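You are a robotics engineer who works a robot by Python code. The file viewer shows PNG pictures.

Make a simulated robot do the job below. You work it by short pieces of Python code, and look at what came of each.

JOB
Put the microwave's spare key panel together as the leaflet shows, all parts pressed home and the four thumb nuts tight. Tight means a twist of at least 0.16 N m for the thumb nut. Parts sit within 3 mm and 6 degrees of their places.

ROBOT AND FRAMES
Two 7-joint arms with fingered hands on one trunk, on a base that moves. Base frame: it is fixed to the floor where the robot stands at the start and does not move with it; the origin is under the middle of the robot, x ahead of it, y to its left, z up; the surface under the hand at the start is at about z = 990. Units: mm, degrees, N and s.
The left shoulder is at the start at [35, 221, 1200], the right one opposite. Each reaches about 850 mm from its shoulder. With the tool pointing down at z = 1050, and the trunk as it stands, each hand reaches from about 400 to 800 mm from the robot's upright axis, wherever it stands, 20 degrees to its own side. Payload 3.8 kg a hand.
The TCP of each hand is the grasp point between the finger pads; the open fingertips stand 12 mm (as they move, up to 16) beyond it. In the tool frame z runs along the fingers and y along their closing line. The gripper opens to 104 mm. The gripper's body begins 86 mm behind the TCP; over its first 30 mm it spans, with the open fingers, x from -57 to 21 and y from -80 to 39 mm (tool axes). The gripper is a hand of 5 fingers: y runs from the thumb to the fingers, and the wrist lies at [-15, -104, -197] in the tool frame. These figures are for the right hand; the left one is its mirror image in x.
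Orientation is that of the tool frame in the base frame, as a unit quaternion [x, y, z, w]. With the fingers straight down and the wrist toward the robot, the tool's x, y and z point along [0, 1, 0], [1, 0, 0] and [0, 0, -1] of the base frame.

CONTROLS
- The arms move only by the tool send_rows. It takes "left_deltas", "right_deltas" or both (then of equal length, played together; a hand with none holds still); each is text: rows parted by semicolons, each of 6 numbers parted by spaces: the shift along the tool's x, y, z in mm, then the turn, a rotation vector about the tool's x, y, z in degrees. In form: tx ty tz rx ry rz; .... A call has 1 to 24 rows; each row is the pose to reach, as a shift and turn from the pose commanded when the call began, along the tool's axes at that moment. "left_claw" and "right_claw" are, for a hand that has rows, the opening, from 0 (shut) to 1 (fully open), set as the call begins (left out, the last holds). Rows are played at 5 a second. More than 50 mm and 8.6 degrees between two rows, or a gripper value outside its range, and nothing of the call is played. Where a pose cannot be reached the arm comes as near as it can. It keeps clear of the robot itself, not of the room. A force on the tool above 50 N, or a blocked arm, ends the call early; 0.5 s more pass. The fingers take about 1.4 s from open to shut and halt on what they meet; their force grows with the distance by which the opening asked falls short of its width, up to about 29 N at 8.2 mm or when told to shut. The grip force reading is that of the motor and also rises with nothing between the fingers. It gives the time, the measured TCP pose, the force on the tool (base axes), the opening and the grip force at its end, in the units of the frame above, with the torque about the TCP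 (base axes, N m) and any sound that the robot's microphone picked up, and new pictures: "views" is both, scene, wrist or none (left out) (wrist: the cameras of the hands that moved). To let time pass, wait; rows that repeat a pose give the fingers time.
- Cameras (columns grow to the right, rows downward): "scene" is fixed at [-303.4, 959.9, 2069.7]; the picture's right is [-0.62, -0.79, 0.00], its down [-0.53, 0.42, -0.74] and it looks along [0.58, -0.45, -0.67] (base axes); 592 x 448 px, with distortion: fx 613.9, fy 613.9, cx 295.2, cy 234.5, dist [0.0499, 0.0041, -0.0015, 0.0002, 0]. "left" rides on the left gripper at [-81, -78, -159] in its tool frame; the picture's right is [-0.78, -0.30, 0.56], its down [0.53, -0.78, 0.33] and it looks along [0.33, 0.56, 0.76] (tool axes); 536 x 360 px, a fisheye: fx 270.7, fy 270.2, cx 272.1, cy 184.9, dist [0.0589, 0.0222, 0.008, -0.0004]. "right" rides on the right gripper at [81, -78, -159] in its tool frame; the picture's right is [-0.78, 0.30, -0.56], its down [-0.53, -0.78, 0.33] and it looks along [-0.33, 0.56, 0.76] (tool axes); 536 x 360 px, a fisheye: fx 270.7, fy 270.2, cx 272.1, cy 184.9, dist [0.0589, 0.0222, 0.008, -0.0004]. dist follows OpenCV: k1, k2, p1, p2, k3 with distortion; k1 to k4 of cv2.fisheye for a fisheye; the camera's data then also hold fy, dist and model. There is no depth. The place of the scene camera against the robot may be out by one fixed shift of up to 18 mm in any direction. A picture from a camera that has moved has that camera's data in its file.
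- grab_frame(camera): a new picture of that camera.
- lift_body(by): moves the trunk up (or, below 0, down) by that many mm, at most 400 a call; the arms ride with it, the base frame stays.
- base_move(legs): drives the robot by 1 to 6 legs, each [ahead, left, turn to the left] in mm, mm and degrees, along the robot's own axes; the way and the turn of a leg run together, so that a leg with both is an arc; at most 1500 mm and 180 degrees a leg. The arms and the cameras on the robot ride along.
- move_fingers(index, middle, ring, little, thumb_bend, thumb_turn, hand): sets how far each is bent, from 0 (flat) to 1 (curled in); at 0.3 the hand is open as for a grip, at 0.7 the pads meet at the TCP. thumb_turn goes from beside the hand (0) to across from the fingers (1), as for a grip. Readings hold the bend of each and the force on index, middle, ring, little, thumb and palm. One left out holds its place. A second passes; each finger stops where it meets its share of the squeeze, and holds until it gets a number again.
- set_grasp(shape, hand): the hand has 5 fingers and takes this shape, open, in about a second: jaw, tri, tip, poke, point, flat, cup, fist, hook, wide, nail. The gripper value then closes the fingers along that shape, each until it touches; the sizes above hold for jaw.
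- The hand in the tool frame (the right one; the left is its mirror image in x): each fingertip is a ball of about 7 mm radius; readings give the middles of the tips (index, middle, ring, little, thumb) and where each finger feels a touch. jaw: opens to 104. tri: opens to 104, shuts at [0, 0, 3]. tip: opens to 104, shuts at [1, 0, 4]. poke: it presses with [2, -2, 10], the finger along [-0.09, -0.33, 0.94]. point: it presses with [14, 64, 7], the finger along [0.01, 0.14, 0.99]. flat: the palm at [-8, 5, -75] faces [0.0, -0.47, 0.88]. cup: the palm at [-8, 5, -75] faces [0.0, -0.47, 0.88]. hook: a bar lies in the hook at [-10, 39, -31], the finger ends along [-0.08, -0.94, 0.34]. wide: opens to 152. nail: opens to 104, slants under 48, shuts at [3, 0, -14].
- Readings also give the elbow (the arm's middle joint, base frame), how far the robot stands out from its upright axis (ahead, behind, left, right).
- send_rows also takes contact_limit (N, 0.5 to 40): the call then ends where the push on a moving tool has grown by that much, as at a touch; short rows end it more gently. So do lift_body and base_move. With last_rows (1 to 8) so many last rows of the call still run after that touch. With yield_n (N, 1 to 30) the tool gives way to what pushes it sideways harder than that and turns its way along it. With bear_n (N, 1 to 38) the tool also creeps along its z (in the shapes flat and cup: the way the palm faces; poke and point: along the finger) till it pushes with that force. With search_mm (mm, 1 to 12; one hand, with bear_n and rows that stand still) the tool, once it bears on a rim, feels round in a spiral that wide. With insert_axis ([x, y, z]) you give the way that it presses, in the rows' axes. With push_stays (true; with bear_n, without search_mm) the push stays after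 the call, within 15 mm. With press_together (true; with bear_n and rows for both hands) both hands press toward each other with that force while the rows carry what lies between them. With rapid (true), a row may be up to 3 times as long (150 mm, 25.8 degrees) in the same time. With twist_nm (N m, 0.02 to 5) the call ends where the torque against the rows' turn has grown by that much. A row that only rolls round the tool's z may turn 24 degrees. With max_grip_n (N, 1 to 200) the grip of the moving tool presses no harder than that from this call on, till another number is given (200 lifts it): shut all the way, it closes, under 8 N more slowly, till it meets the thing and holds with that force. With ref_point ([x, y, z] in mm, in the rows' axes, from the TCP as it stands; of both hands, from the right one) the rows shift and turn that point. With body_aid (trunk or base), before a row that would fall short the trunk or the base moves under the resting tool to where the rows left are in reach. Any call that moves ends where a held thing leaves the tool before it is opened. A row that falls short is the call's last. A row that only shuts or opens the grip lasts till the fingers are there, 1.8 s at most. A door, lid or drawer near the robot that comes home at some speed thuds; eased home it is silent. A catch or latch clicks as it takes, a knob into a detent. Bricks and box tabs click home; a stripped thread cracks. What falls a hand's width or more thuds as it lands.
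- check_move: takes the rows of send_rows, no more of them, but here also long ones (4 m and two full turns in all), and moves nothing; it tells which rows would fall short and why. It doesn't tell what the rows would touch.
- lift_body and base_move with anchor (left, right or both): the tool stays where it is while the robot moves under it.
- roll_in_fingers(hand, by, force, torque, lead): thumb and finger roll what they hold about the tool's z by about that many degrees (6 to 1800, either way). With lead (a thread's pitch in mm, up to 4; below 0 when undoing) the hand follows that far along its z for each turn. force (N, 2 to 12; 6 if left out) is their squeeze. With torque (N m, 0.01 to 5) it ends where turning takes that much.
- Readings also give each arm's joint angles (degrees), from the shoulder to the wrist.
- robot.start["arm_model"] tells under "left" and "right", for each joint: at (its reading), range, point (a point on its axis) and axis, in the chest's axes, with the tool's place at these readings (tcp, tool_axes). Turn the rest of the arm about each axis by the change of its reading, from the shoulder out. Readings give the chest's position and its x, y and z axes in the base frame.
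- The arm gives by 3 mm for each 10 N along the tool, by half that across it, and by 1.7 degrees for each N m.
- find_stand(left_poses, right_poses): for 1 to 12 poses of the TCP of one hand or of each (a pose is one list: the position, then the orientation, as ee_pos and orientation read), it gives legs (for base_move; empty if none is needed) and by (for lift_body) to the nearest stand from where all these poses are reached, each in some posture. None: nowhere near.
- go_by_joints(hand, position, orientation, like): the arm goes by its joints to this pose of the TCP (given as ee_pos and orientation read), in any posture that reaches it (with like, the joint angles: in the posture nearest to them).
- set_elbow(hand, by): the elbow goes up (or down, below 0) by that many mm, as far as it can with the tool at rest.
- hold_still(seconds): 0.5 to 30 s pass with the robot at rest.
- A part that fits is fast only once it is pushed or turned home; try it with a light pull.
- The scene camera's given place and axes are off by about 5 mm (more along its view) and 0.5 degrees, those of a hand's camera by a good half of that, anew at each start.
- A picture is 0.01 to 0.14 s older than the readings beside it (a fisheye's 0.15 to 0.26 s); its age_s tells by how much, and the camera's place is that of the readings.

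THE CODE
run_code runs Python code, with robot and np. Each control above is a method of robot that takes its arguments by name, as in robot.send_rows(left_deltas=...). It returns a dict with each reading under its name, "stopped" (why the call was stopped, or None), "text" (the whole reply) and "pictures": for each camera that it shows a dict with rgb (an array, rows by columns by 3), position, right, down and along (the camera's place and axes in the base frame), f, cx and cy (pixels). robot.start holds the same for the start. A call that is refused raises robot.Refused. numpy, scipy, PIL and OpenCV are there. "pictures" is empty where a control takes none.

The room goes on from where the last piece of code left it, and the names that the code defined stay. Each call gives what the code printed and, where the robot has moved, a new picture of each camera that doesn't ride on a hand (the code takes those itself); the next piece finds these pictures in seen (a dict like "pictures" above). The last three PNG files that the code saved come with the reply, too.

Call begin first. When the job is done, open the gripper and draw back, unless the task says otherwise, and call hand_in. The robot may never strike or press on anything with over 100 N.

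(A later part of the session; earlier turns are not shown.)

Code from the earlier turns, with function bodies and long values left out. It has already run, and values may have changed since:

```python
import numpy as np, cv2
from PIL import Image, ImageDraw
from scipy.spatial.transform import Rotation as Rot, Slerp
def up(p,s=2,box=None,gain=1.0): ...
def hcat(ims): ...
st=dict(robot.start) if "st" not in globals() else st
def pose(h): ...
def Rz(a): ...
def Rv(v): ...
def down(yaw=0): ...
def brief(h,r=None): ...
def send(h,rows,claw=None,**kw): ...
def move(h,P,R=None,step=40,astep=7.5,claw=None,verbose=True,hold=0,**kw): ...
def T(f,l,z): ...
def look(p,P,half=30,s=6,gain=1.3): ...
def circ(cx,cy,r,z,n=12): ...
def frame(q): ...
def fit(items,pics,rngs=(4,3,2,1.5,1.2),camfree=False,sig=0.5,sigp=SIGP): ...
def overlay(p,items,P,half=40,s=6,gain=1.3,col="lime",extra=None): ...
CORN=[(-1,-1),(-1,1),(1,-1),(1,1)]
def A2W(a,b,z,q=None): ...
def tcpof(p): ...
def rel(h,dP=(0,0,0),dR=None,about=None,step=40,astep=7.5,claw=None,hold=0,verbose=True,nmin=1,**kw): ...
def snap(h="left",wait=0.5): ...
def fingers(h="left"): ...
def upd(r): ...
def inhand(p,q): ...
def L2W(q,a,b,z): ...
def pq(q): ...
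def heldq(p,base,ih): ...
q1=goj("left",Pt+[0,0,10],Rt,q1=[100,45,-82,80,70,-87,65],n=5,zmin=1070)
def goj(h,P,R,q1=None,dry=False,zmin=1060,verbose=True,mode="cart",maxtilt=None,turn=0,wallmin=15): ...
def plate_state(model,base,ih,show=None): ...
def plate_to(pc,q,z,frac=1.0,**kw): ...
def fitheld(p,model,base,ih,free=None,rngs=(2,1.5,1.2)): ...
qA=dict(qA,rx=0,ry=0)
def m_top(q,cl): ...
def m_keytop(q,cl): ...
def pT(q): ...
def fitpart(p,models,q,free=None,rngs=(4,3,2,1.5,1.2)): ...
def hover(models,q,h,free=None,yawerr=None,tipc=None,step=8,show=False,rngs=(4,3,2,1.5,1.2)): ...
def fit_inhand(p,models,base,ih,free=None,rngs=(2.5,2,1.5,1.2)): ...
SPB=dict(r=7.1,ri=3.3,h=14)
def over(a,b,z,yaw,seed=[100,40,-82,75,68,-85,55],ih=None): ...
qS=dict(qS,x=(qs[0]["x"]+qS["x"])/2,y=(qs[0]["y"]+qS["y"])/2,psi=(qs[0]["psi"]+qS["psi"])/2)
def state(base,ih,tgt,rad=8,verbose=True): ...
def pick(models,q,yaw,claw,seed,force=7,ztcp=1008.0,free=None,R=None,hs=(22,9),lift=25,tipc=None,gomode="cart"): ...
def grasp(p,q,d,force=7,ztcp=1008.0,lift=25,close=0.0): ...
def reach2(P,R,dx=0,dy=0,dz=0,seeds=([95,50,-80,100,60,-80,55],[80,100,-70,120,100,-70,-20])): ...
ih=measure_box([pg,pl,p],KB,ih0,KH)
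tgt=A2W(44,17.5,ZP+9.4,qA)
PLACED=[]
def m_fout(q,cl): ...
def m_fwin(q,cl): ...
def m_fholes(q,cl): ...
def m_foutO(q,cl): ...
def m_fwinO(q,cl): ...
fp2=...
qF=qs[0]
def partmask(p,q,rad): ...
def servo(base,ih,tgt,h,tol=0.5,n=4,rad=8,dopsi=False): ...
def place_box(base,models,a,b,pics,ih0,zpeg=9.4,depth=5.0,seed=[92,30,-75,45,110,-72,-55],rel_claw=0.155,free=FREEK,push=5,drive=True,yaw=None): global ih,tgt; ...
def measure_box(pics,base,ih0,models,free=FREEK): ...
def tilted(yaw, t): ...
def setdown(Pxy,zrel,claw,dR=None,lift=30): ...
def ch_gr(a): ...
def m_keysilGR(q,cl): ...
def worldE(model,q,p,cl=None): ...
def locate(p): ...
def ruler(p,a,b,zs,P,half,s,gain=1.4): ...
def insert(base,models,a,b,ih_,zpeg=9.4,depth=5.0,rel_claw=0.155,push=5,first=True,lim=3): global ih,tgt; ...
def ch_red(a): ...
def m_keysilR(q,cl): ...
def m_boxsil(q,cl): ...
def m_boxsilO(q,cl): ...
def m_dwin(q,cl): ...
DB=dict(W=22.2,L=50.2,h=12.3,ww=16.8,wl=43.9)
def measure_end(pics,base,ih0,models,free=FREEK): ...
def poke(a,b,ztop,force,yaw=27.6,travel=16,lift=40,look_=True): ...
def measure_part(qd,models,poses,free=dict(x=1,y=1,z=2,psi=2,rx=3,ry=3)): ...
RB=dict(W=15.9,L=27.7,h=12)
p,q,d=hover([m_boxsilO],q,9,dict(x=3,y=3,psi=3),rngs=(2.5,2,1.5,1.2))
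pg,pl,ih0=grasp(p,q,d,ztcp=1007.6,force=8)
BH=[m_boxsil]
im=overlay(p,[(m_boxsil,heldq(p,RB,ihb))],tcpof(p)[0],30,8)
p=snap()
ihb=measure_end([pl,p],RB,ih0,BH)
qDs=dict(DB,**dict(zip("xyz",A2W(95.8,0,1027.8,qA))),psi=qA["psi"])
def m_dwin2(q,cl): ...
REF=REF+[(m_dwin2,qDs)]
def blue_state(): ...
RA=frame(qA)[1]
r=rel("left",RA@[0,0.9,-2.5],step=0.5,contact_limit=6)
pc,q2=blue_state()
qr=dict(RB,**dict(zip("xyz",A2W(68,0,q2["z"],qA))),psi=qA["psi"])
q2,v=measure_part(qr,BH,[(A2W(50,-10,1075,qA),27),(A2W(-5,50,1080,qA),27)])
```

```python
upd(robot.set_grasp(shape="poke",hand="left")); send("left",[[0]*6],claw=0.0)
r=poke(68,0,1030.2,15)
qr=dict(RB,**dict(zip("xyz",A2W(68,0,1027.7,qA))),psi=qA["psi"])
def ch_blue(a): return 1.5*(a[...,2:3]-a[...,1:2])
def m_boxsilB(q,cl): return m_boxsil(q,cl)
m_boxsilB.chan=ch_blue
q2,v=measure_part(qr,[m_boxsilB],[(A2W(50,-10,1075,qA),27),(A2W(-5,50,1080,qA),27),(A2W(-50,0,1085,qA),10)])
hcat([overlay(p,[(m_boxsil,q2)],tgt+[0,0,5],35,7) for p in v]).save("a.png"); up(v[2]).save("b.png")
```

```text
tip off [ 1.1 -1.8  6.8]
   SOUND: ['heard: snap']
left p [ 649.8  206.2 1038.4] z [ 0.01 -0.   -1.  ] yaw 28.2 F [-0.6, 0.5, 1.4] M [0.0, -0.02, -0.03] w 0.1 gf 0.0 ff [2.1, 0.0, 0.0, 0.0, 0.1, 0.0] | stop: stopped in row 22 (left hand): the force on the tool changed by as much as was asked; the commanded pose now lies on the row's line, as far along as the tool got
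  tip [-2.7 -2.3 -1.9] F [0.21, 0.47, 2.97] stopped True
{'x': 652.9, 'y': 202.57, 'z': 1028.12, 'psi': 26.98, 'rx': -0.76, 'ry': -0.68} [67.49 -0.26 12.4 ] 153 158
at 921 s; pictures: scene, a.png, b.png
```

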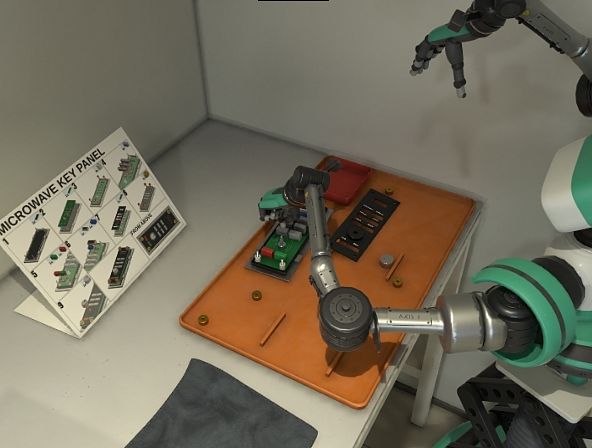

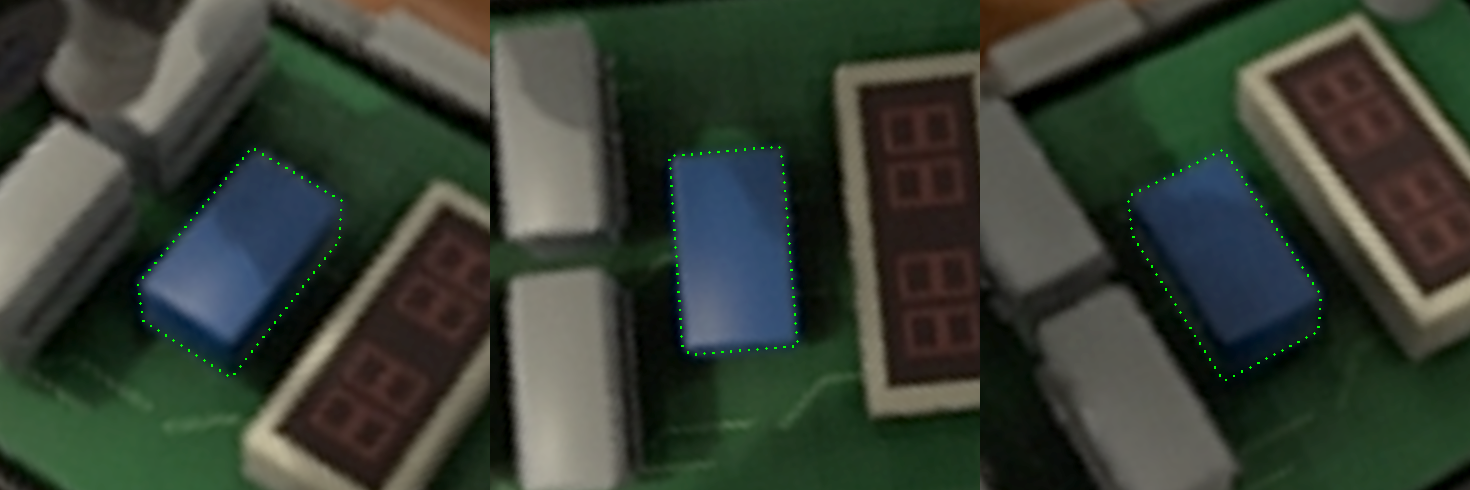

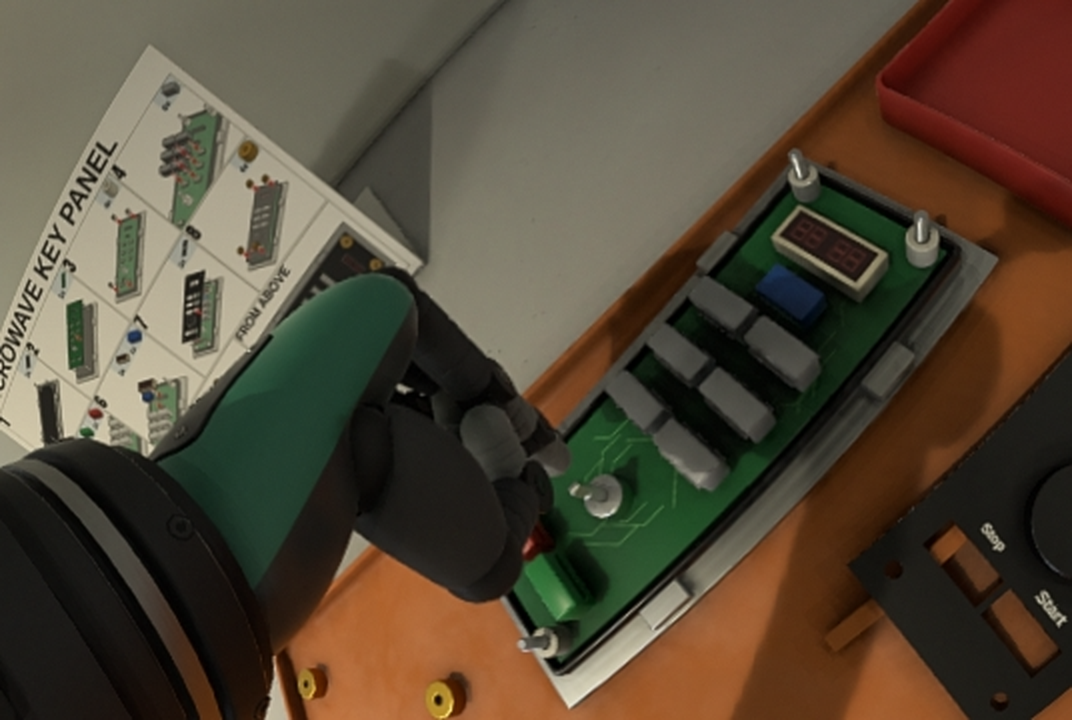

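```python
qRs=dict(qr)
upd(robot.set_grasp(shape="tip",hand="left")); send("left",[[0]*6],claw=0.1)
chkp=[]
for P,y,sd in [(A2W(-60,-70,1080,qA),20,50),(A2W(-150,-60,1080,qA),10,40),(A2W(-130,30,1080,qA),27,50),(A2W(-60,-100,1075,qA),-45,-20),(A2W(30,-130,1075,qA),-45,-10)]:
    goj("left",P,down(y),q1=[95,55,-78,85,75,-75,sd],verbose=False,zmin=1055); chkp.append(locate(snap()))
for k in PLACED:
    q=dict(k,z=1037.8); qs,_,info=fit([(m_keytop,q,dict(x=.2,y=.2,z=2,psi=1))],chkp,rngs=(2,1.5,1.2)); print((RA.T@(frame(qs[0])[0]-frame(qA)[0])).round(1),round(qs[0]["psi"]-qA["psi"],1),info["inl"],info["n"])
for i,j in CORN:
    q=dict(SPB,**dict(zip("xyz",A2W(i*121,j*33,1029.7,qS))),psi=0); qs,_,info=fit([(m_top,q,dict(x=.2,y=.2,z=2))],chkp,rngs=(2,1.5,1.2)); print("spacer",(RA.T@(frame(qs[0])[0]-frame(qA)[0])).round(1),info["inl"],info["n"])
def m_bez(q,cl): return np.vstack([circ(q["ba"],0,q["br"],q["bh"],40),circ(q["ba"],0,q["bi"],q["bh"],16)])
qF.update(ba=-56,br=22,bh=6,bi=4)
qs,_,info=fit([(m_bez,qF,dict(ba=.5,br=1,bh=3,bi=1))],chkp+fp2,rngs=(3,2,1.5,1.2)); print({k:round(qs[0][k],2) for k in ("ba","br","bh","bi")},info["sd"]); qF=qs[0]
hcat([overlay(p,[(m_bez,qF)],L2W(qF,-56,0,3),35,7,1.8) for p in (chkp[0],chkp[3],chkp[4])]).save("a.png")
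hcat([look(p,A2W(0,0,1025,qA),150,3.5).crop((0,250,1050,800)) for p in chkp[:1]]).save("b.png")
```

```text
[43.8 17.4 21.1] 0.9 78 88
[ 44.  -17.6  21.1] 0.0 68 78
[14.7 17.4 21.3] 0.3 85 92
[ 14.8 -17.6  21.2] -0.3 75 86
[-14.2  17.4  21.3] -0.1 92 110
[-14.  -17.6  21. ] 0.9 90 115
[-99.4 -17.7  21.5] -0.1 60 87
[-99.4  17.4  21. ] -0.4 64 87
spacer [-121.6  -33.3   12.6] 53 67
spacer [-121.8   32.8   12.9] 62 67
spacer [120.6 -33.1  13.3] 61 68
spacer [120.6  33.   13.3] 51 55
{'ba': -56.19, 'br': 21.04, 'bh': 8.9, 'bi': 4.77} {'0ba': 0.04, '0br': 0.03, '0bh': 0.08, '0bi': 0.04}
at 934 s; pictures: scene, a.png, b.png
```

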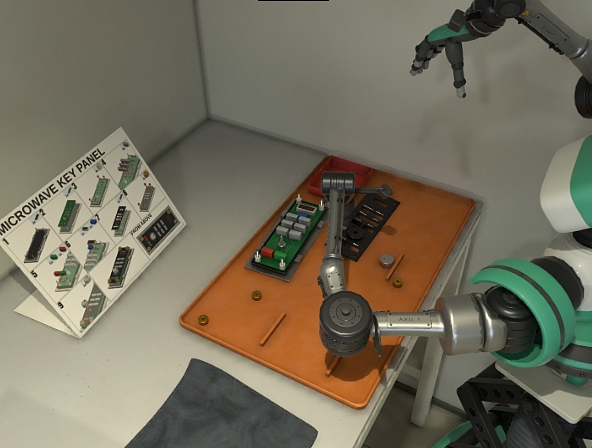

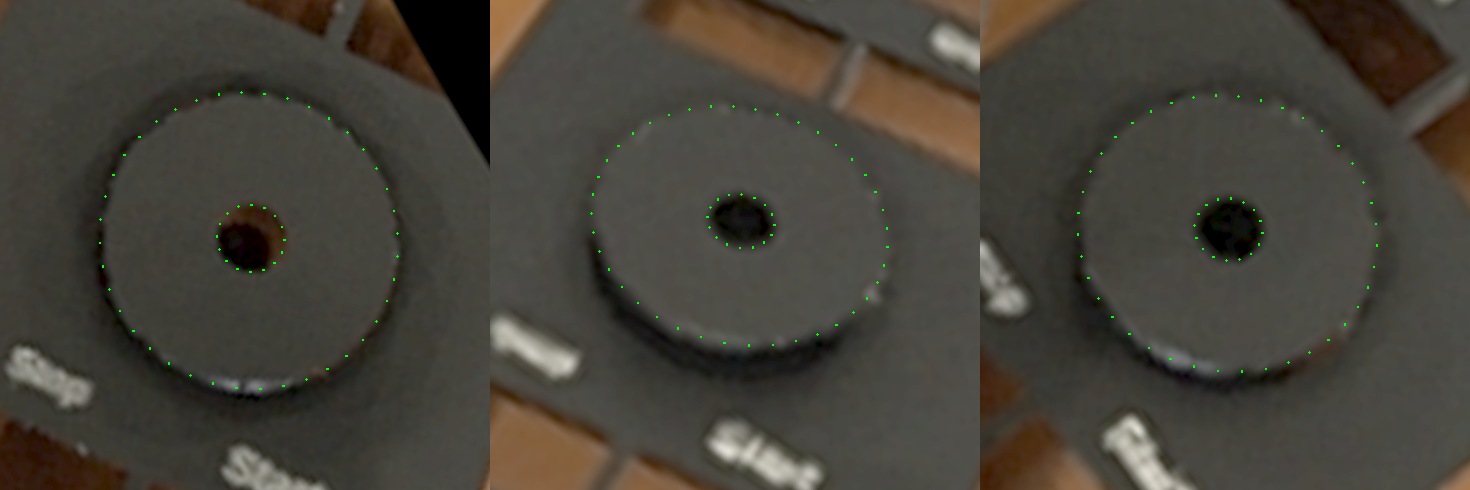

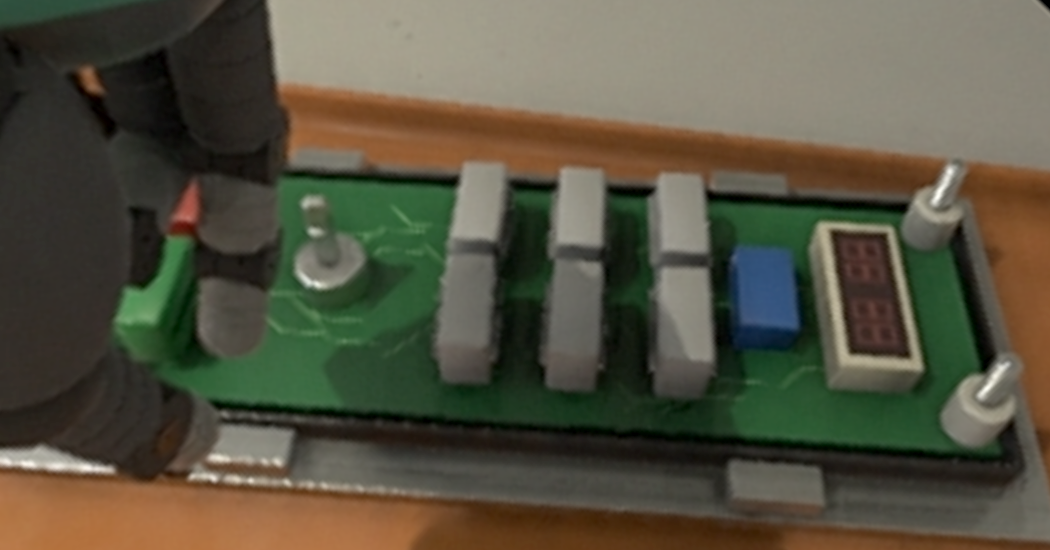

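```python
import inspect
brief("left")
print(qF)
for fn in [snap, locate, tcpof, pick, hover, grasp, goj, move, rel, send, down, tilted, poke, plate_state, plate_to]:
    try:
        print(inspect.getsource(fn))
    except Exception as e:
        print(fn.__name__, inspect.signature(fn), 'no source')
```

```text
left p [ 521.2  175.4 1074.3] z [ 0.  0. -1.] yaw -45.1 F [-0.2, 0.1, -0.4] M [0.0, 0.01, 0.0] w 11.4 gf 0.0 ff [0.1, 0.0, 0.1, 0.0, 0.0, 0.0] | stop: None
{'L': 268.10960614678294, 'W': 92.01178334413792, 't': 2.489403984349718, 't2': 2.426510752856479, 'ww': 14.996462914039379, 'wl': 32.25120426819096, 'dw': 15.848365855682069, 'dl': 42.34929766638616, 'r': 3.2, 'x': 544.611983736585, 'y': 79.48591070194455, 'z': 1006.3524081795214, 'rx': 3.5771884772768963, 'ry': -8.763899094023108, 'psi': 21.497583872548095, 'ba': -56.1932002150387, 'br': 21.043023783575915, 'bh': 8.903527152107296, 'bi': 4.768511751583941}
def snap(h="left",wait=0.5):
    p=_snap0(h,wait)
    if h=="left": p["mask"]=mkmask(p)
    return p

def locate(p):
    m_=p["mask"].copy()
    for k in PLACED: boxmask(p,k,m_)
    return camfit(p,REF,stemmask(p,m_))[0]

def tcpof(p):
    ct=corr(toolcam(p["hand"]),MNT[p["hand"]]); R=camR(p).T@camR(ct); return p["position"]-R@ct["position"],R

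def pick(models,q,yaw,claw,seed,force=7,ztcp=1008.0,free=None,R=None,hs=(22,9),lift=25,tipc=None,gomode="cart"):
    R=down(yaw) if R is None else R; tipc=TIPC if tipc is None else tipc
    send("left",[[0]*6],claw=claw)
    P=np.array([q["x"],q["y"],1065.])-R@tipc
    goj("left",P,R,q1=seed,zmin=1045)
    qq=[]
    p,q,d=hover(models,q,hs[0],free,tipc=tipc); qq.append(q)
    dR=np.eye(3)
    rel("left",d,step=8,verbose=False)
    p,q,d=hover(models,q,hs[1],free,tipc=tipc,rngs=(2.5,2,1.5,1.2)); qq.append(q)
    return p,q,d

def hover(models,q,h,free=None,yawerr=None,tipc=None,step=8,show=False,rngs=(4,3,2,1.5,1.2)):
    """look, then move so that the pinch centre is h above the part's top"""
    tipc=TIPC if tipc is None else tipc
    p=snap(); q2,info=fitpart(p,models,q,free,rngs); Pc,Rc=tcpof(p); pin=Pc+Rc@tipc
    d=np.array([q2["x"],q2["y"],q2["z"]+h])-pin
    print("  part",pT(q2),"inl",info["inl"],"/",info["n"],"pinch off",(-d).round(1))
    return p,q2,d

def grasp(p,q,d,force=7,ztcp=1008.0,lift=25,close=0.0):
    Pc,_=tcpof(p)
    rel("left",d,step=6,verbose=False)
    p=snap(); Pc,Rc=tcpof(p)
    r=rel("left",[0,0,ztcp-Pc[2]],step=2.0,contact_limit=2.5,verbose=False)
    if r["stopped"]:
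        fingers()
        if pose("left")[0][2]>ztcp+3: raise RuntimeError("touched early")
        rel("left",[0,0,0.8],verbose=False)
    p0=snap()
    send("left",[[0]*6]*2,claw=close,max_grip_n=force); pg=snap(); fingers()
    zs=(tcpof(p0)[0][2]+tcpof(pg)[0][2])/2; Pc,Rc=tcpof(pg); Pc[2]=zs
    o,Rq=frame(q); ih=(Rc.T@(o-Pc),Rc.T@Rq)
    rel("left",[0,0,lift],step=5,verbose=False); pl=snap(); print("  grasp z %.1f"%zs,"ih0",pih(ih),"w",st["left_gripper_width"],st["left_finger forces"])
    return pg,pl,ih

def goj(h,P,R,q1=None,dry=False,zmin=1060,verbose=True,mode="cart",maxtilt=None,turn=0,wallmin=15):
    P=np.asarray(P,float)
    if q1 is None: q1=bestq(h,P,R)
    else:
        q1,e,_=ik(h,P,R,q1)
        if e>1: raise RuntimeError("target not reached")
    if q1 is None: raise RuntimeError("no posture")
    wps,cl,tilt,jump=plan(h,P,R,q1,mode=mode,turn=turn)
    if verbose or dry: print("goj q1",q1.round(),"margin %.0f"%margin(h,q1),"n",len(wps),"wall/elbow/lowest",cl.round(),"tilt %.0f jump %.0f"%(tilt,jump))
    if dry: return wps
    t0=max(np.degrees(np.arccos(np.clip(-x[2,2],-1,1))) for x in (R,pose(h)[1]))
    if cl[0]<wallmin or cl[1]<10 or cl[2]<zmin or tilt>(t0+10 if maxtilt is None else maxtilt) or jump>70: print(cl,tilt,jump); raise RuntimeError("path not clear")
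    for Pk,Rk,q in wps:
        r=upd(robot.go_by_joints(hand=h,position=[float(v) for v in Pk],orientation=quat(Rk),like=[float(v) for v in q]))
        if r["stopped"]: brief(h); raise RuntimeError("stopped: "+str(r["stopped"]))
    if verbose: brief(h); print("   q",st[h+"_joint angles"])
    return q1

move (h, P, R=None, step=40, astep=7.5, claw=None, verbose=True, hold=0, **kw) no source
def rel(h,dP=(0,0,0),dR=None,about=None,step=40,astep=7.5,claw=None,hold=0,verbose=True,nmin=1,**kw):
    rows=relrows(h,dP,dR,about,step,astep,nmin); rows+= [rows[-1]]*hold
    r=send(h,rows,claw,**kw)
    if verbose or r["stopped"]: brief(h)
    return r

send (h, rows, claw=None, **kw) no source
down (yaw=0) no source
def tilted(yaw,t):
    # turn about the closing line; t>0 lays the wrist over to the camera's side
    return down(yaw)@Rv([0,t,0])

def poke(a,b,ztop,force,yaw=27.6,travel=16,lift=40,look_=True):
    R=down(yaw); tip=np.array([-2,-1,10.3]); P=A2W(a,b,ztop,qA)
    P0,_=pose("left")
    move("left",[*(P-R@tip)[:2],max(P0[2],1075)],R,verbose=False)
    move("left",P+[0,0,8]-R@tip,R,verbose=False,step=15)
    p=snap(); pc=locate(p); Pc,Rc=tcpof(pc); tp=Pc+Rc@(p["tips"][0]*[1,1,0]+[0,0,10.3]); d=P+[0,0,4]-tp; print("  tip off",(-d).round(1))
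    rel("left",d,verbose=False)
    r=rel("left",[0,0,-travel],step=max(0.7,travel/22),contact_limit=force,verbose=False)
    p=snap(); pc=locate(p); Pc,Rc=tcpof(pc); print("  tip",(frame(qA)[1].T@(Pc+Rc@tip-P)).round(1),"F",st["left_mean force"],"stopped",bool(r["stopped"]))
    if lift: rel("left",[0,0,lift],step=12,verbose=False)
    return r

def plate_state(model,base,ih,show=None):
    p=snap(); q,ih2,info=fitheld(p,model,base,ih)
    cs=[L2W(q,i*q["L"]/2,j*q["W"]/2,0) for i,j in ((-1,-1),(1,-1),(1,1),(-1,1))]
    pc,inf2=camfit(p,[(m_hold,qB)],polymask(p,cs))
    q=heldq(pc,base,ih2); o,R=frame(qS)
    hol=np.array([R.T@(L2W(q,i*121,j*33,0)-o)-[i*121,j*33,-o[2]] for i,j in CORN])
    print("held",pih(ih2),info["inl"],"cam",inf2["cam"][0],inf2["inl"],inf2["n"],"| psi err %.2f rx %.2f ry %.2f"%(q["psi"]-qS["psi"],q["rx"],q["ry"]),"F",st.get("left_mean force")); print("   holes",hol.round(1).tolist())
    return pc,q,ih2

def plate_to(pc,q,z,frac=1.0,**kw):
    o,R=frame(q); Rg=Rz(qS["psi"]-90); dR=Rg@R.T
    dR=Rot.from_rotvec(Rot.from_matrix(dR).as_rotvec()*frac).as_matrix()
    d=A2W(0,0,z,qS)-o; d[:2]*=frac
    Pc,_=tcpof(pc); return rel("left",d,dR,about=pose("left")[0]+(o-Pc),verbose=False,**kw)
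at 934 s; pictures: none, as the robot has not moved
```

```python
rel("left",[0,0,25],step=15,verbose=False)
r=upd(robot.set_grasp(shape="tri",hand="left")); 
for c in (0.56,0.40):
    send("left",[[0]*6]*2,claw=c); print(c,st["left_gripper_width"],st["left_fingertips"])
send("left",[[0]*6]*2,claw=0.56)
oF,RF=frame(qF); Pb=L2W(qF,qF["ba"],0,0); print(Pb,RF.round(3))
Rg=np.column_stack([RF[:,1],RF[:,0],-RF[:,2]]); print(np.linalg.det(Rg), down(-68.5).round(3))
sd=([92,40,-75,55,110,-75,-55],[92,55,-75,80,110,-75,-45])
for z in (5,40): print(reach2(Pb+RF[:,2]*z,Rg,seeds=sd))
for z in (1036,1080): print(reach2(A2W(-56,0,z,qS),down(27.64-90),seeds=sd))
brief("left"); print(st["left_joint angles"])
```

```text
0.56 57.6 [[-8.8, 35.8, 3.5], [9.0, 36.4, 4.0], [25.2, -6.7, -55.6], [37.2, -7.7, -60.3], [0.0, -36.1, 2.4]]
0.4 41.5 [[-9.6, 28.4, 3.9], [8.7, 28.5, 3.8], [25.2, -6.7, -55.6], [35.6, -7.8, -61.6], [-0.2, -28.3, 3.4]]
[ 524.01  131.77 1006.47] [[ 0.37  0.92 -0.15]
 [-0.93  0.36 -0.06]
 [-0.    0.16  0.99]]
0.9999999999999997 [[ 0.93  0.37  0.  ]
 [ 0.37 -0.93  0.  ]
 [ 0.    0.   -1.  ]]
(43, [75, 52, -66, 101, 87, -64, -27])
(42, [80, 52, -65, 102, 89, -67, -25])
(34, [81, 49, -59, 61, 102, -81, -54])
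(31, [87, 48, -62, 59, 103, -84, -53])
left p [ 520.6  175.6 1099.8] z [ 0.  0. -1.] yaw -45.1 F [-0.6, -0.2, -0.2] M [0.04, -0.01, 0.0] w 56.3 gf 0.0 ff [0.0, 0.0, 0.1, 0.0, 0.1, 0.0] | stop: None
[90.9, 57.9, -70.5, 101.3, 92.4, -69.4, -2.1]
at 940 s; pictures: scene
```

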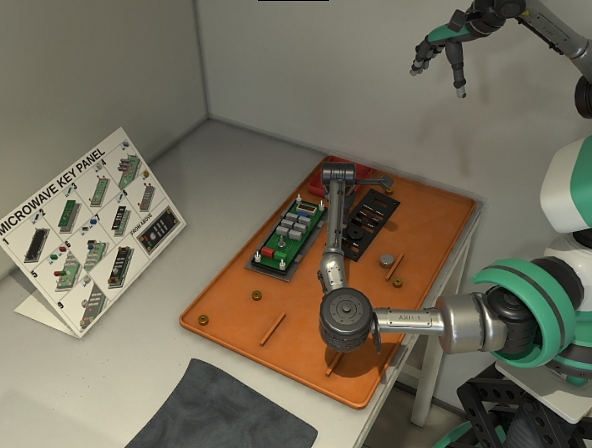

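```python
goj("left",Pb+RF[:,2]*50,Rg,q1=[82,52,-66,102,89,-67,-25],zmin=1045)
p=snap(); FM=[m_fout,m_fwin,m_fholes,m_bez]
q1,info=fitpart(p,FM,qF,dict(x=2,y=2,z=1,psi=1,rx=1,ry=1)); print(pT(q1),pT(qF),info["inl"],info["n"])
Image.fromarray(p["rgb"]).resize((1072,720),Image.LANCZOS).save("a.png")
overlay(p,[(m,q1) for m in FM],L2W(q1,-56,0,4),45,8,gain=2).save("b.png")
look(p,L2W(q1,-56,0,4),45,8,gain=2).save("c.png")
```

```text
goj q1 [ 81.  52. -66. 102.  90. -67. -24.] margin 42 n 1 wall/elbow/lowest [ 230.   77. 1045.] tilt 9 jump 22
[ 230.24   77.15 1044.94] 9.466147914240496 22.13804816222615
Traceback (most recent call last):
  File "code117", line 1, in <module>
    goj("left",Pb+RF[:,2]*50,Rg,q1=[82,52,-66,102,89,-67,-25],zmin=1045)
    ~~~^^^^^^^^^^^^^^^^^^^^^^^^^^^^^^^^^^^^^^^^^^^^^^^^^^^^^^^^^^^^^^^^^
  File "code32", line 46, in goj
    if cl[0]<wallmin or cl[1]<10 or cl[2]<zmin or tilt>(t0+10 if maxtilt is None else maxtilt) or jump>70: print(cl,tilt,jump); raise RuntimeError("path not clear")
                                                                                                                                ^^^^^^^^^^^^^^^^^^^^^^^^^^^^^^^^^^^^
RuntimeError: path not clear
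at 940 s; pictures: none, as the robot has not moved
```

```python
goj("left",Pb+RF[:,2]*60,Rg,q1=[82,52,-66,102,89,-67,-25],zmin=1045)
p=snap(); FM=[m_fout,m_fwin,m_fholes,m_bez]
q1,info=fitpart(p,FM,qF,dict(x=2,y=2,z=1,psi=1,rx=1,ry=1)); print(pT(q1),pT(qF),info["inl"],info["n"])
Image.fromarray(p["rgb"]).resize((1072,720),Image.LANCZOS).save("a.png")
overlay(p,[(m,q1) for m in FM],L2W(q1,-56,0,4),45,8,gain=2).save("b.png")
look(p,L2W(q1,-56,0,4),45,8,gain=2).save("c.png")
```

```text
goj q1 [ 82.  52. -66. 102.  91. -68. -24.] margin 42 n 1 wall/elbow/lowest [ 230.   81. 1055.] tilt 9 jump 22
left p [ 515.1  127.8 1066.3] z [ 0.15  0.07 -0.99] yaw -68.7 F [-1.0, 0.2, -0.2] M [-0.04, 0.0, 0.0] w 56.3 gf 0.1 ff [0.0, 0.0, 0.0, 0.0, 0.0, 0.0] | stop: None
   q [83.0, 51.8, -66.4, 102.2, 91.1, -68.2, -23.9]
f 532.9 l -137.9 z 1006.6 psi(T) -1.3 rx 3.5 ry -8.8 f 532.9 l -137.8 z 1006.4 psi(T) -1.3 rx 3.6 ry -8.8 266 293
at 942 s; pictures: scene, a.png, b.png, c.png
```

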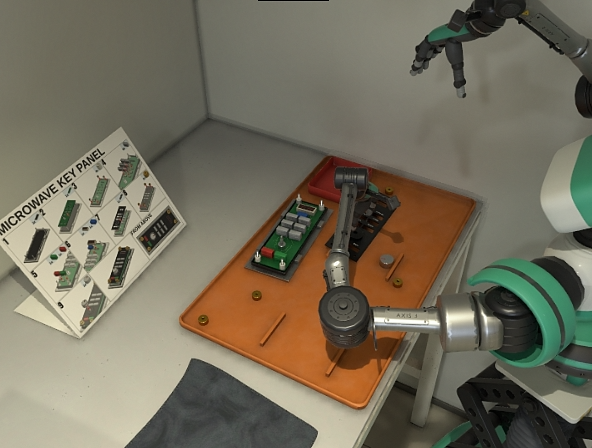

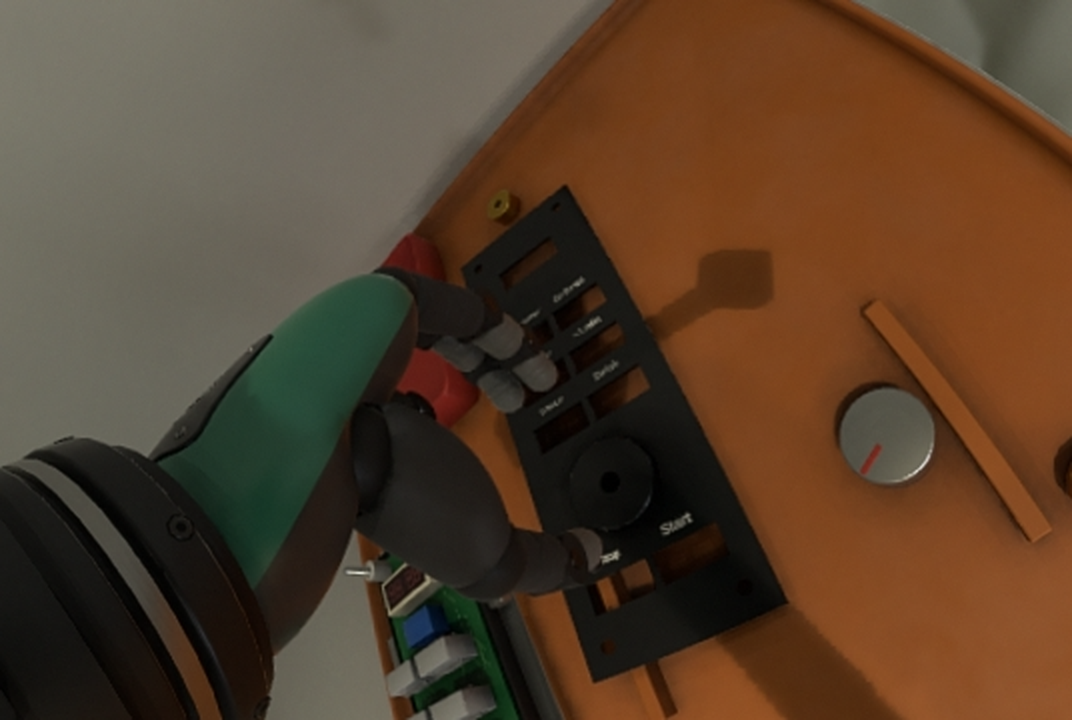

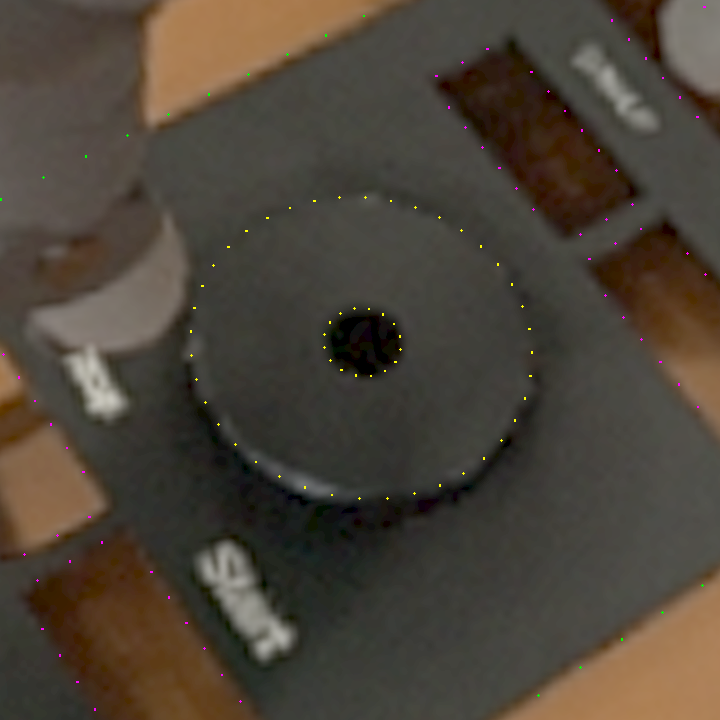

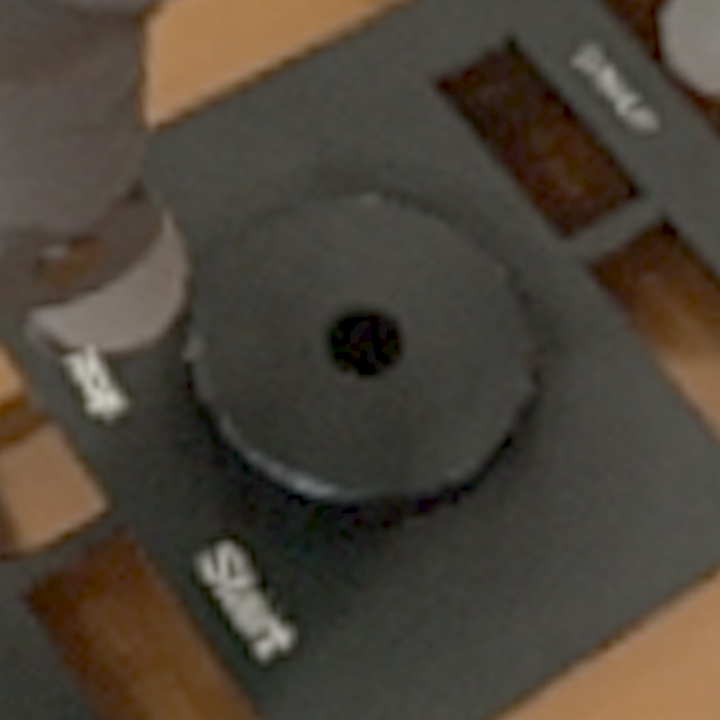

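```python
qF0=dict(qF)
send("left",[[0]*6],claw=0.52)
def boss_err(show=False):
    p=snap(); q1,info=fitpart(p,FM,qF,dict(x=2,y=2,z=1,psi=1,rx=1,ry=1)); o,R=frame(q1); Pc,Rc=tcpof(p)
    c=Pc+Rc@np.array([0,0.7,0]); e=R.T@(c-L2W(q1,-56.1,0,0))
    rv=np.degrees(Rot.from_matrix(np.column_stack([R[:,1],R[:,0],-R[:,2]])@Rc.T).as_rotvec())
    print(pT(q1),info["inl"],info["n"],"| tcp in plate",e.round(2),"rot err",rv.round(2),"F",st.get("left_mean force"))
    return p,q1,e,rv
p,q1,e,rv=boss_err(); R1=frame(q1)[1]
rel("left",R1@(np.array([0,0,28])-e),Rv(rv),step=8,verbose=False)
p,q1,e,rv=boss_err(); R1=frame(q1)[1]
rel("left",R1@(np.array([0,0,16])-e),step=3,contact_limit=2,verbose=False)
p,q1,e,rv=boss_err(); fingers()
Image.fromarray(p["rgb"]).resize((1072,720),Image.LANCZOS).save("a.png")
overlay(p,[(m,q1) for m in FM],L2W(q1,-56,0,4),45,8,gain=2).save("b.png")
```

```text
f 532.8 l -137.9 z 1006.5 psi(T) -1.4 rx 3.5 ry -8.9 272 295 | tcp in plate [ 1.01  0.78 61.09] rot err [-0.15 -0.34 -0.06] F [-0.14, 0.26, -0.21]
f 533.2 l -137.0 z 1006.4 psi(T) -1.4 rx 3.5 ry -9.0 241 258 | tcp in plate [ 0.22  0.29 28.17] rot err [ 0.2   0.05 -0.02] F [-0.42, 0.28, 0.28]
f 533.0 l -137.8 z 1006.6 psi(T) -1.3 rx 3.5 ry -9.0 224 246 | tcp in plate [ 0.98  0.05 15.47] rot err [ 0.14  0.06 -0.05] F [0.1, 0.02, 0.03]
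   w 53.6 ff [0.0, 0.0, 0.1, 0.1, 0.0, 0.0] tips [[-8.6, 34.3, 4.4], [9.2, 34.1, 3.9], [-0.6, -34.2, 2.4]] touch None meanF [0.1, 0.02, 0.03]
at 947 s; pictures: scene, a.png, b.png
```

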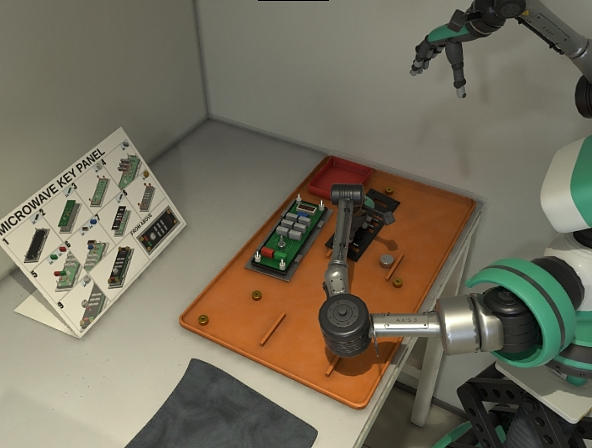

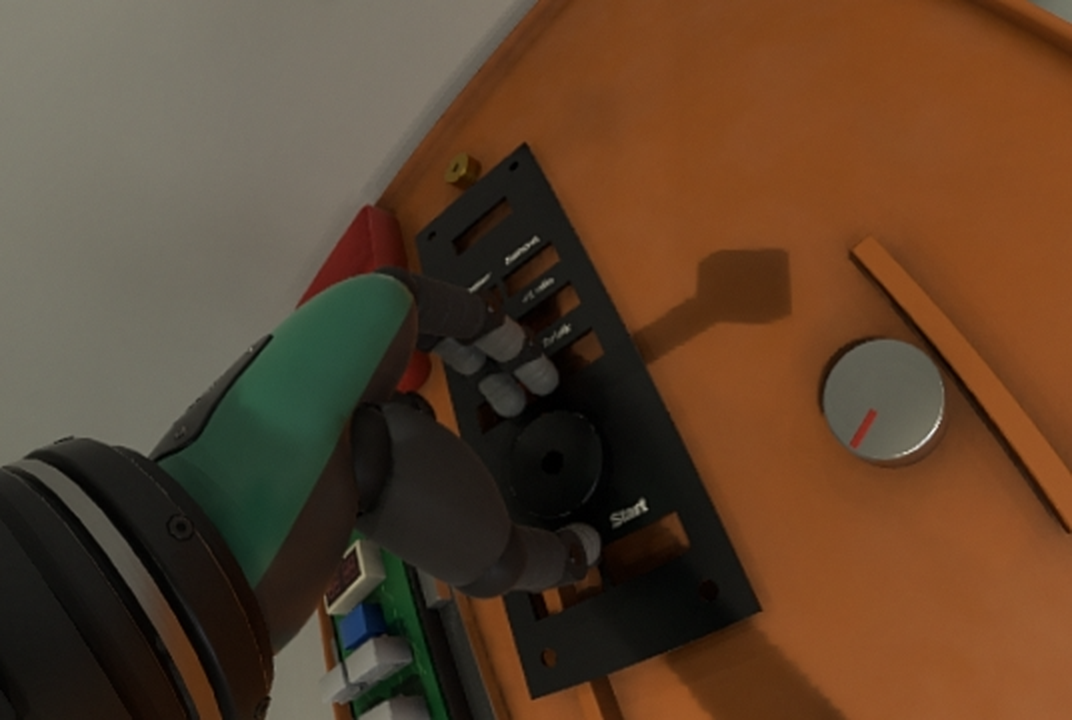

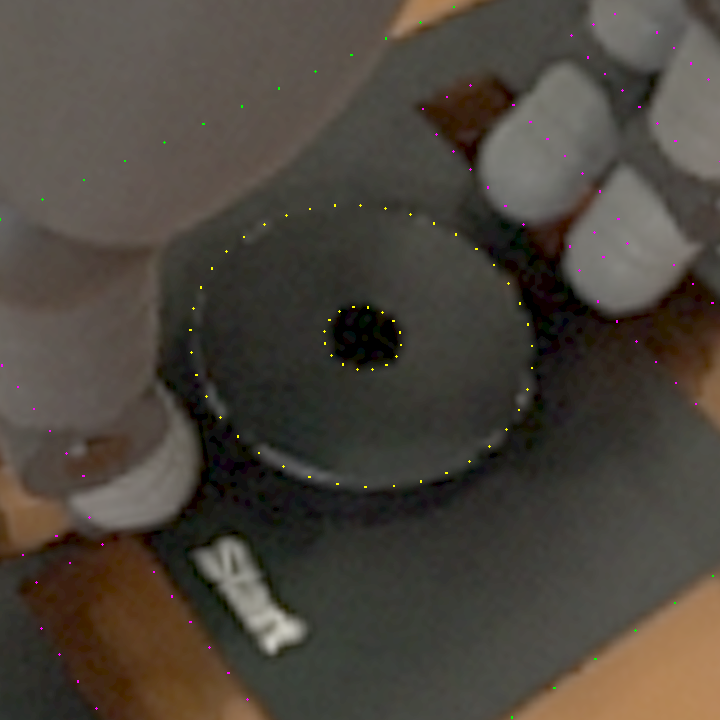

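```python
R1=frame(q1)[1]
rel("left",R1@np.array([-0.7,0,-5.0]),step=0.5,contact_limit=1.5,verbose=False)
p,q1,e,rv=boss_err(); fingers()
```

```text
left p [ 522.  132. 1018.] z [ 0.16  0.06 -0.99] yaw -68.5 F [-0.3, -1.4, 1.2] M [-0.02, 0.02, 0.01] w 53.7 gf 0.2 ff [0.0, 0.5, 0.1, 0.1, 0.4, 0.0] | stop: stopped in row 10 (left hand): the force on the tool changed by as much as was asked; the commanded pose now lies on the row's line, as far along as the tool got
f 532.8 l -136.9 z 1006.5 psi(T) -1.3 rx 3.5 ry -8.9 224 243 | tcp in plate [-0.34 -0.07 12.29] rot err [ 0.17  0.08 -0.01] F [-0.28, -0.66, 0.9]
   w 53.7 ff [0.0, 0.3, 0.0, 0.0, 0.6, 0.0] tips [[-8.6, 34.3, 4.4], [9.2, 34.1, 3.9], [-0.6, -34.2, 2.4]] touch [None, [12.4, 32.6, 12.1], None, None, [-1.0, -38.8, 11.6]] meanF [-0.28, -0.66, 0.9]
at 950 s; pictures: scene
```

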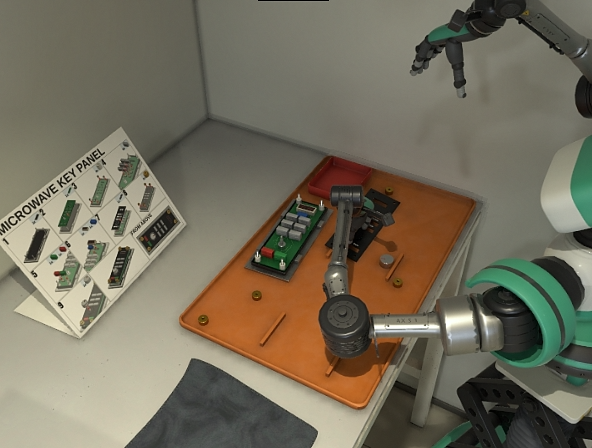

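```python
send("left",[[0]*6]*3,claw=0.0,max_grip_n=7.5); fingers()
send("left",[[0]*6]*3,claw=0.0,max_grip_n=12); 
p,q1,e,rv=boss_err(); fingers(); brief("left")
ihF=inhand(p,q1); print(ihF[0].round(2))
overlay(p,[(m,q1) for m in FM],L2W(q1,-56,0,4),45,8,gain=2).save("b.png")
```

```text
w 37.3 ff [0.8, 1.1, 0.1, 0.0, 2.5, 0.0] tips [[-9.7, 25.3, 4.0], [9.1, 26.3, 2.9], [0.6, -27.5, 3.2]] touch [[-8.9, 18.7, 4.5], [9.9, 21.7, 8.6], None, None, [-2.6, -25.3, 7.8]] meanF [-0.1, -0.35, 1.22]
f 532.9 l -135.8 z 1006.5 psi(T) -1.2 rx 3.5 ry -9.2 212 234 | tcp in plate [ 1.   -0.12 12.63] rot err [ 0.09 -0.17  0.1 ] F [-0.48, -0.92, 0.97]
   w 34.6 ff [5.8, 5.7, 0.0, 0.1, 11.6, 0.0] tips [[-9.7, 24.2, 4.2], [8.8, 23.9, 4.8], [-0.2, -25.9, 3.0]] touch [[-7.5, 18.9, 3.5], [7.6, 18.7, 4.4], None, None, [0.5, -22.0, 4.1]] meanF [-0.48, -0.92, 0.97]
left p [ 521.9  131.7 1018.1] z [ 0.15  0.06 -0.99] yaw -68.5 F [-1.2, -1.2, 1.5] M [0.03, -0.02, 0.0] w 34.6 gf 11.9 ff [5.8, 5.7, 0.0, 0.1, 11.6, 0.0] | stop: None
[ 0.25 55.79 12.66]
at 953 s; pictures: scene, b.png
```

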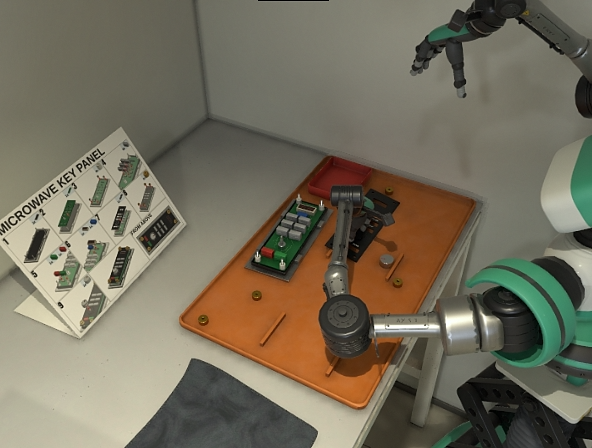

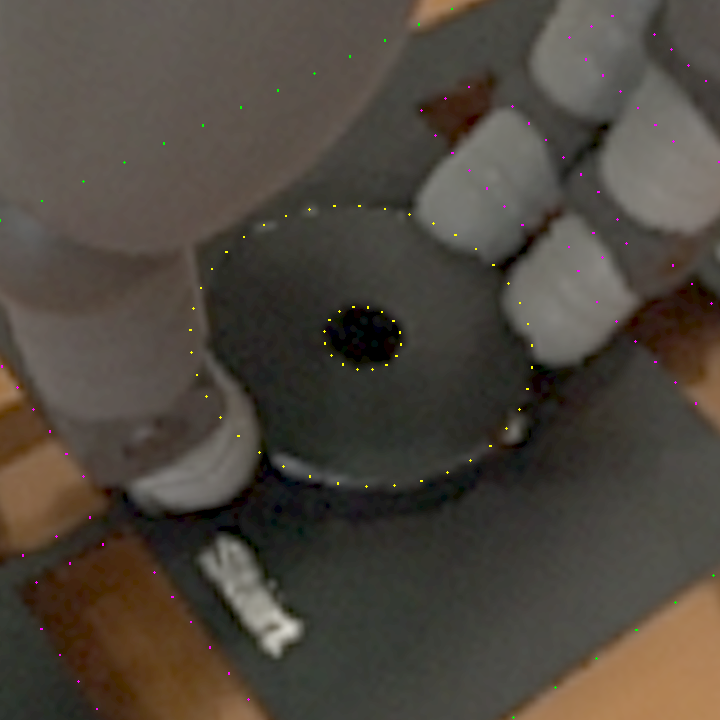

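```python
FB={k:v for k,v in qF.items() if k not in("x","y","z","psi","rx","ry")}
FLIPF=np.array([[0,1,0],[1,0,0],[0,0,-1.]])
def pihF(ih): return ih[0].round(2),np.degrees(Rot.from_matrix(ih[1]@FLIPF.T).as_rotvec()).round(2)
print(pihF(ihF))
rel("left",[0,0,6],step=1.5,verbose=False); fingers()
p=snap(); q2,ih2,info=fitheld(p,FM,FB,ihF,rngs=(5,4,3,2,1.5,1.2),free=dict(x=3,y=3,z=4,psi=2,rx=4,ry=4)); print(pT(q2),pihF(ih2),info["inl"],info["n"]); fingers()
overlay(p,[(m,q2) for m in FM],L2W(q2,0,0,0),150,3,gain=2).save("b.png")
```

```text
(array([ 0.25, 55.79, 12.66]), array([ 0.04,  0.19, -0.09]))
   w 34.0 ff [4.2, 4.0, 0.1, 0.0, 8.2, 0.0] tips [[-8.8, 22.3, 4.2], [8.8, 23.9, 4.8], [0.1, -26.5, 2.7]] touch [[-7.8, 19.3, 4.3], [9.0, 19.1, 2.9], None, None, [1.5, -21.8, 4.4]] meanF None
f 532.3 l -135.7 z 1010.8 psi(T) -2.3 rx 4.0 ry -9.6 (array([-0.41, 55.46, 13.41]), array([0.26, 0.77, 1.01])) 202 231
   w 33.4 ff [6.0, 5.6, 0.0, 0.0, 11.1, 0.0] tips [[-8.8, 22.3, 4.2], [8.8, 23.9, 4.8], [0.1, -26.5, 2.7]] touch [[-8.3, 19.2, 3.2], [8.2, 18.8, 3.9], None, None, [0.6, -21.7, 4.5]] meanF [-0.25, -0.17, -0.88]
at 954 s; pictures: scene, b.png
```

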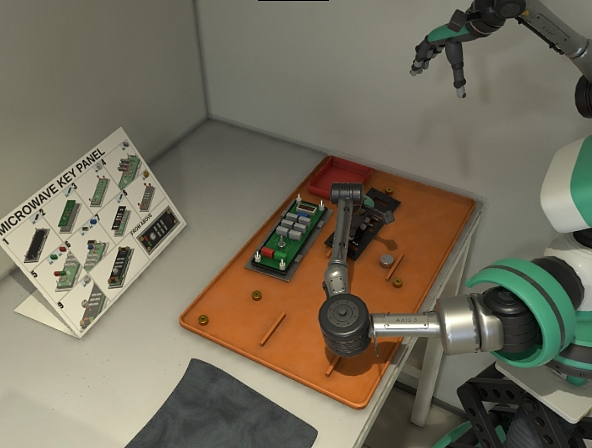

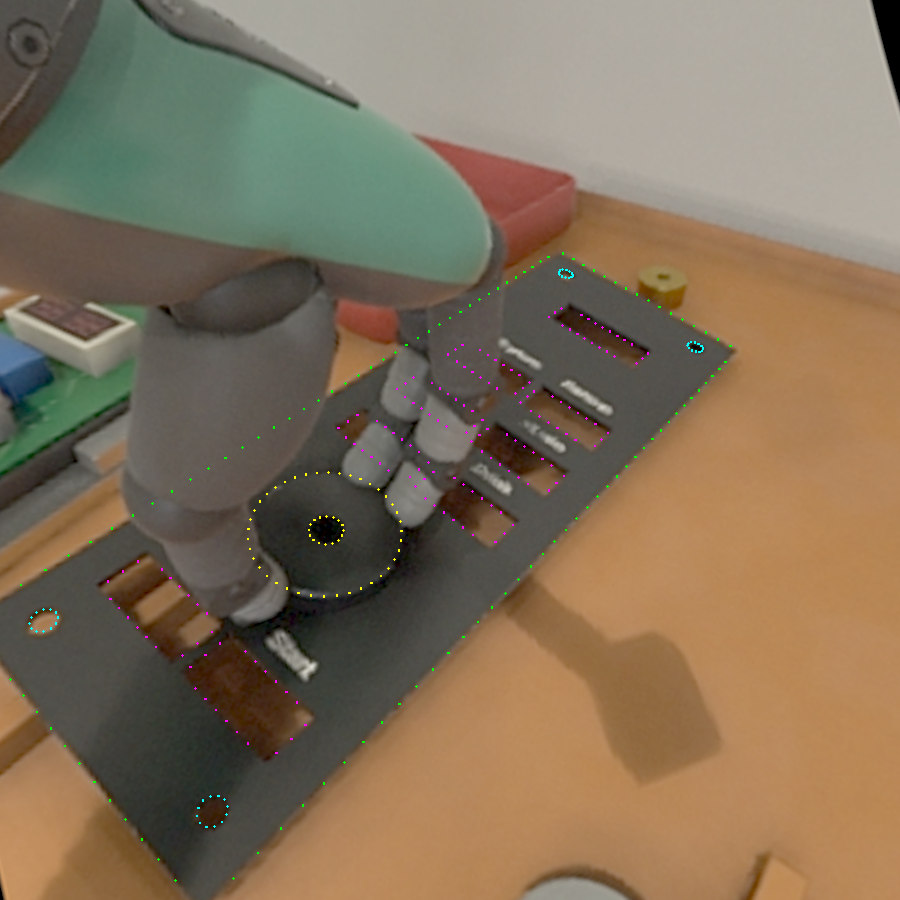

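```python
REF=[x for x in REF if x[0].__name__ not in("m_foutO","m_fwinO")]; print([x[0].__name__ for x in REF])
def held(ih,show=True):
    p=snap(); q2,ih2,info=fitheld(p,FM,FB,ih,rngs=(3,2,1.5,1.2),free=dict(x=3,y=3,z=3,psi=2,rx=3,ry=3))
    bo=ih2[0]+ih2[1]@[-56.1,0,0]
    print(pT(q2),pihF(ih2),"boss",bo.round(2),info["inl"],info["n"],"w",st["left_gripper_width"],st["left_finger forces"],"F",st.get("left_mean force")); return p,q2,ih2
upd(robot.hold_still(seconds=3)); p,q2,ihF=held(ih2)
rel("left",[0,0,8],step=2,verbose=False); p,q2,ihF=held(ihF)
o,R=frame(q2); dR=Rz(q2["psi"]-90)@R.T
rel("left",[0,0,2],dR,about=pose("left")[0],astep=1.0,verbose=False); p,q2,ihF=held(ihF); fingers()
overlay(p,[(m,q2) for m in FM],L2W(q2,0,0,0),150,3,gain=2).save("b.png")
```

```text
['m_hold', 'm_pads', 'm_pcbvis', 'm_dwin2']
f 532.3 l -135.7 z 1010.7 psi(T) -2.2 rx 4.0 ry -9.6 (array([-0.44, 55.55, 13.42]), array([0.28, 0.84, 0.95])) boss [ 0.49 -0.54 13.14] 205 229 w 33.4 [5.8, 5.6, 0.1, 0.1, 11.0, 0.0] F [0.3, 0.41, -0.82]
f 532.0 l -135.6 z 1020.5 psi(T) -2.1 rx 4.0 ry -9.8 (array([-0.63, 55.45, 13.23]), array([0.33, 1.07, 0.84])) boss [ 0.19 -0.64 12.9 ] 195 242 w 33.4 [5.9, 5.5, 0.1, 0.0, 11.1, 0.1] F [-0.05, 0.1, -0.53]
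f 530.8 l -135.6 z 1020.3 psi(T) -1.4 rx 0.1 ry -0.6 (array([ 0.83, 55.49, 13.75]), array([0.18, 1.62, 0.2 ])) boss [ 1.02 -0.61 13.57] 217 252 w 33.4 [6.2, 6.1, 0.0, 0.0, 11.7, 0.0] F [-0.31, 0.23, -0.74]
   w 33.4 ff [6.2, 6.1, 0.0, 0.0, 11.7, 0.0] tips [[-8.2, 22.9, 4.2], [8.8, 23.9, 4.8], [0.1, -26.5, 2.7]] touch [[-6.7, 18.3, 5.1], [8.3, 19.3, 3.5], None, None, [1.1, -22.1, 3.9]] meanF [-0.31, 0.23, -0.74]
at 963 s; pictures: scene, b.png
```

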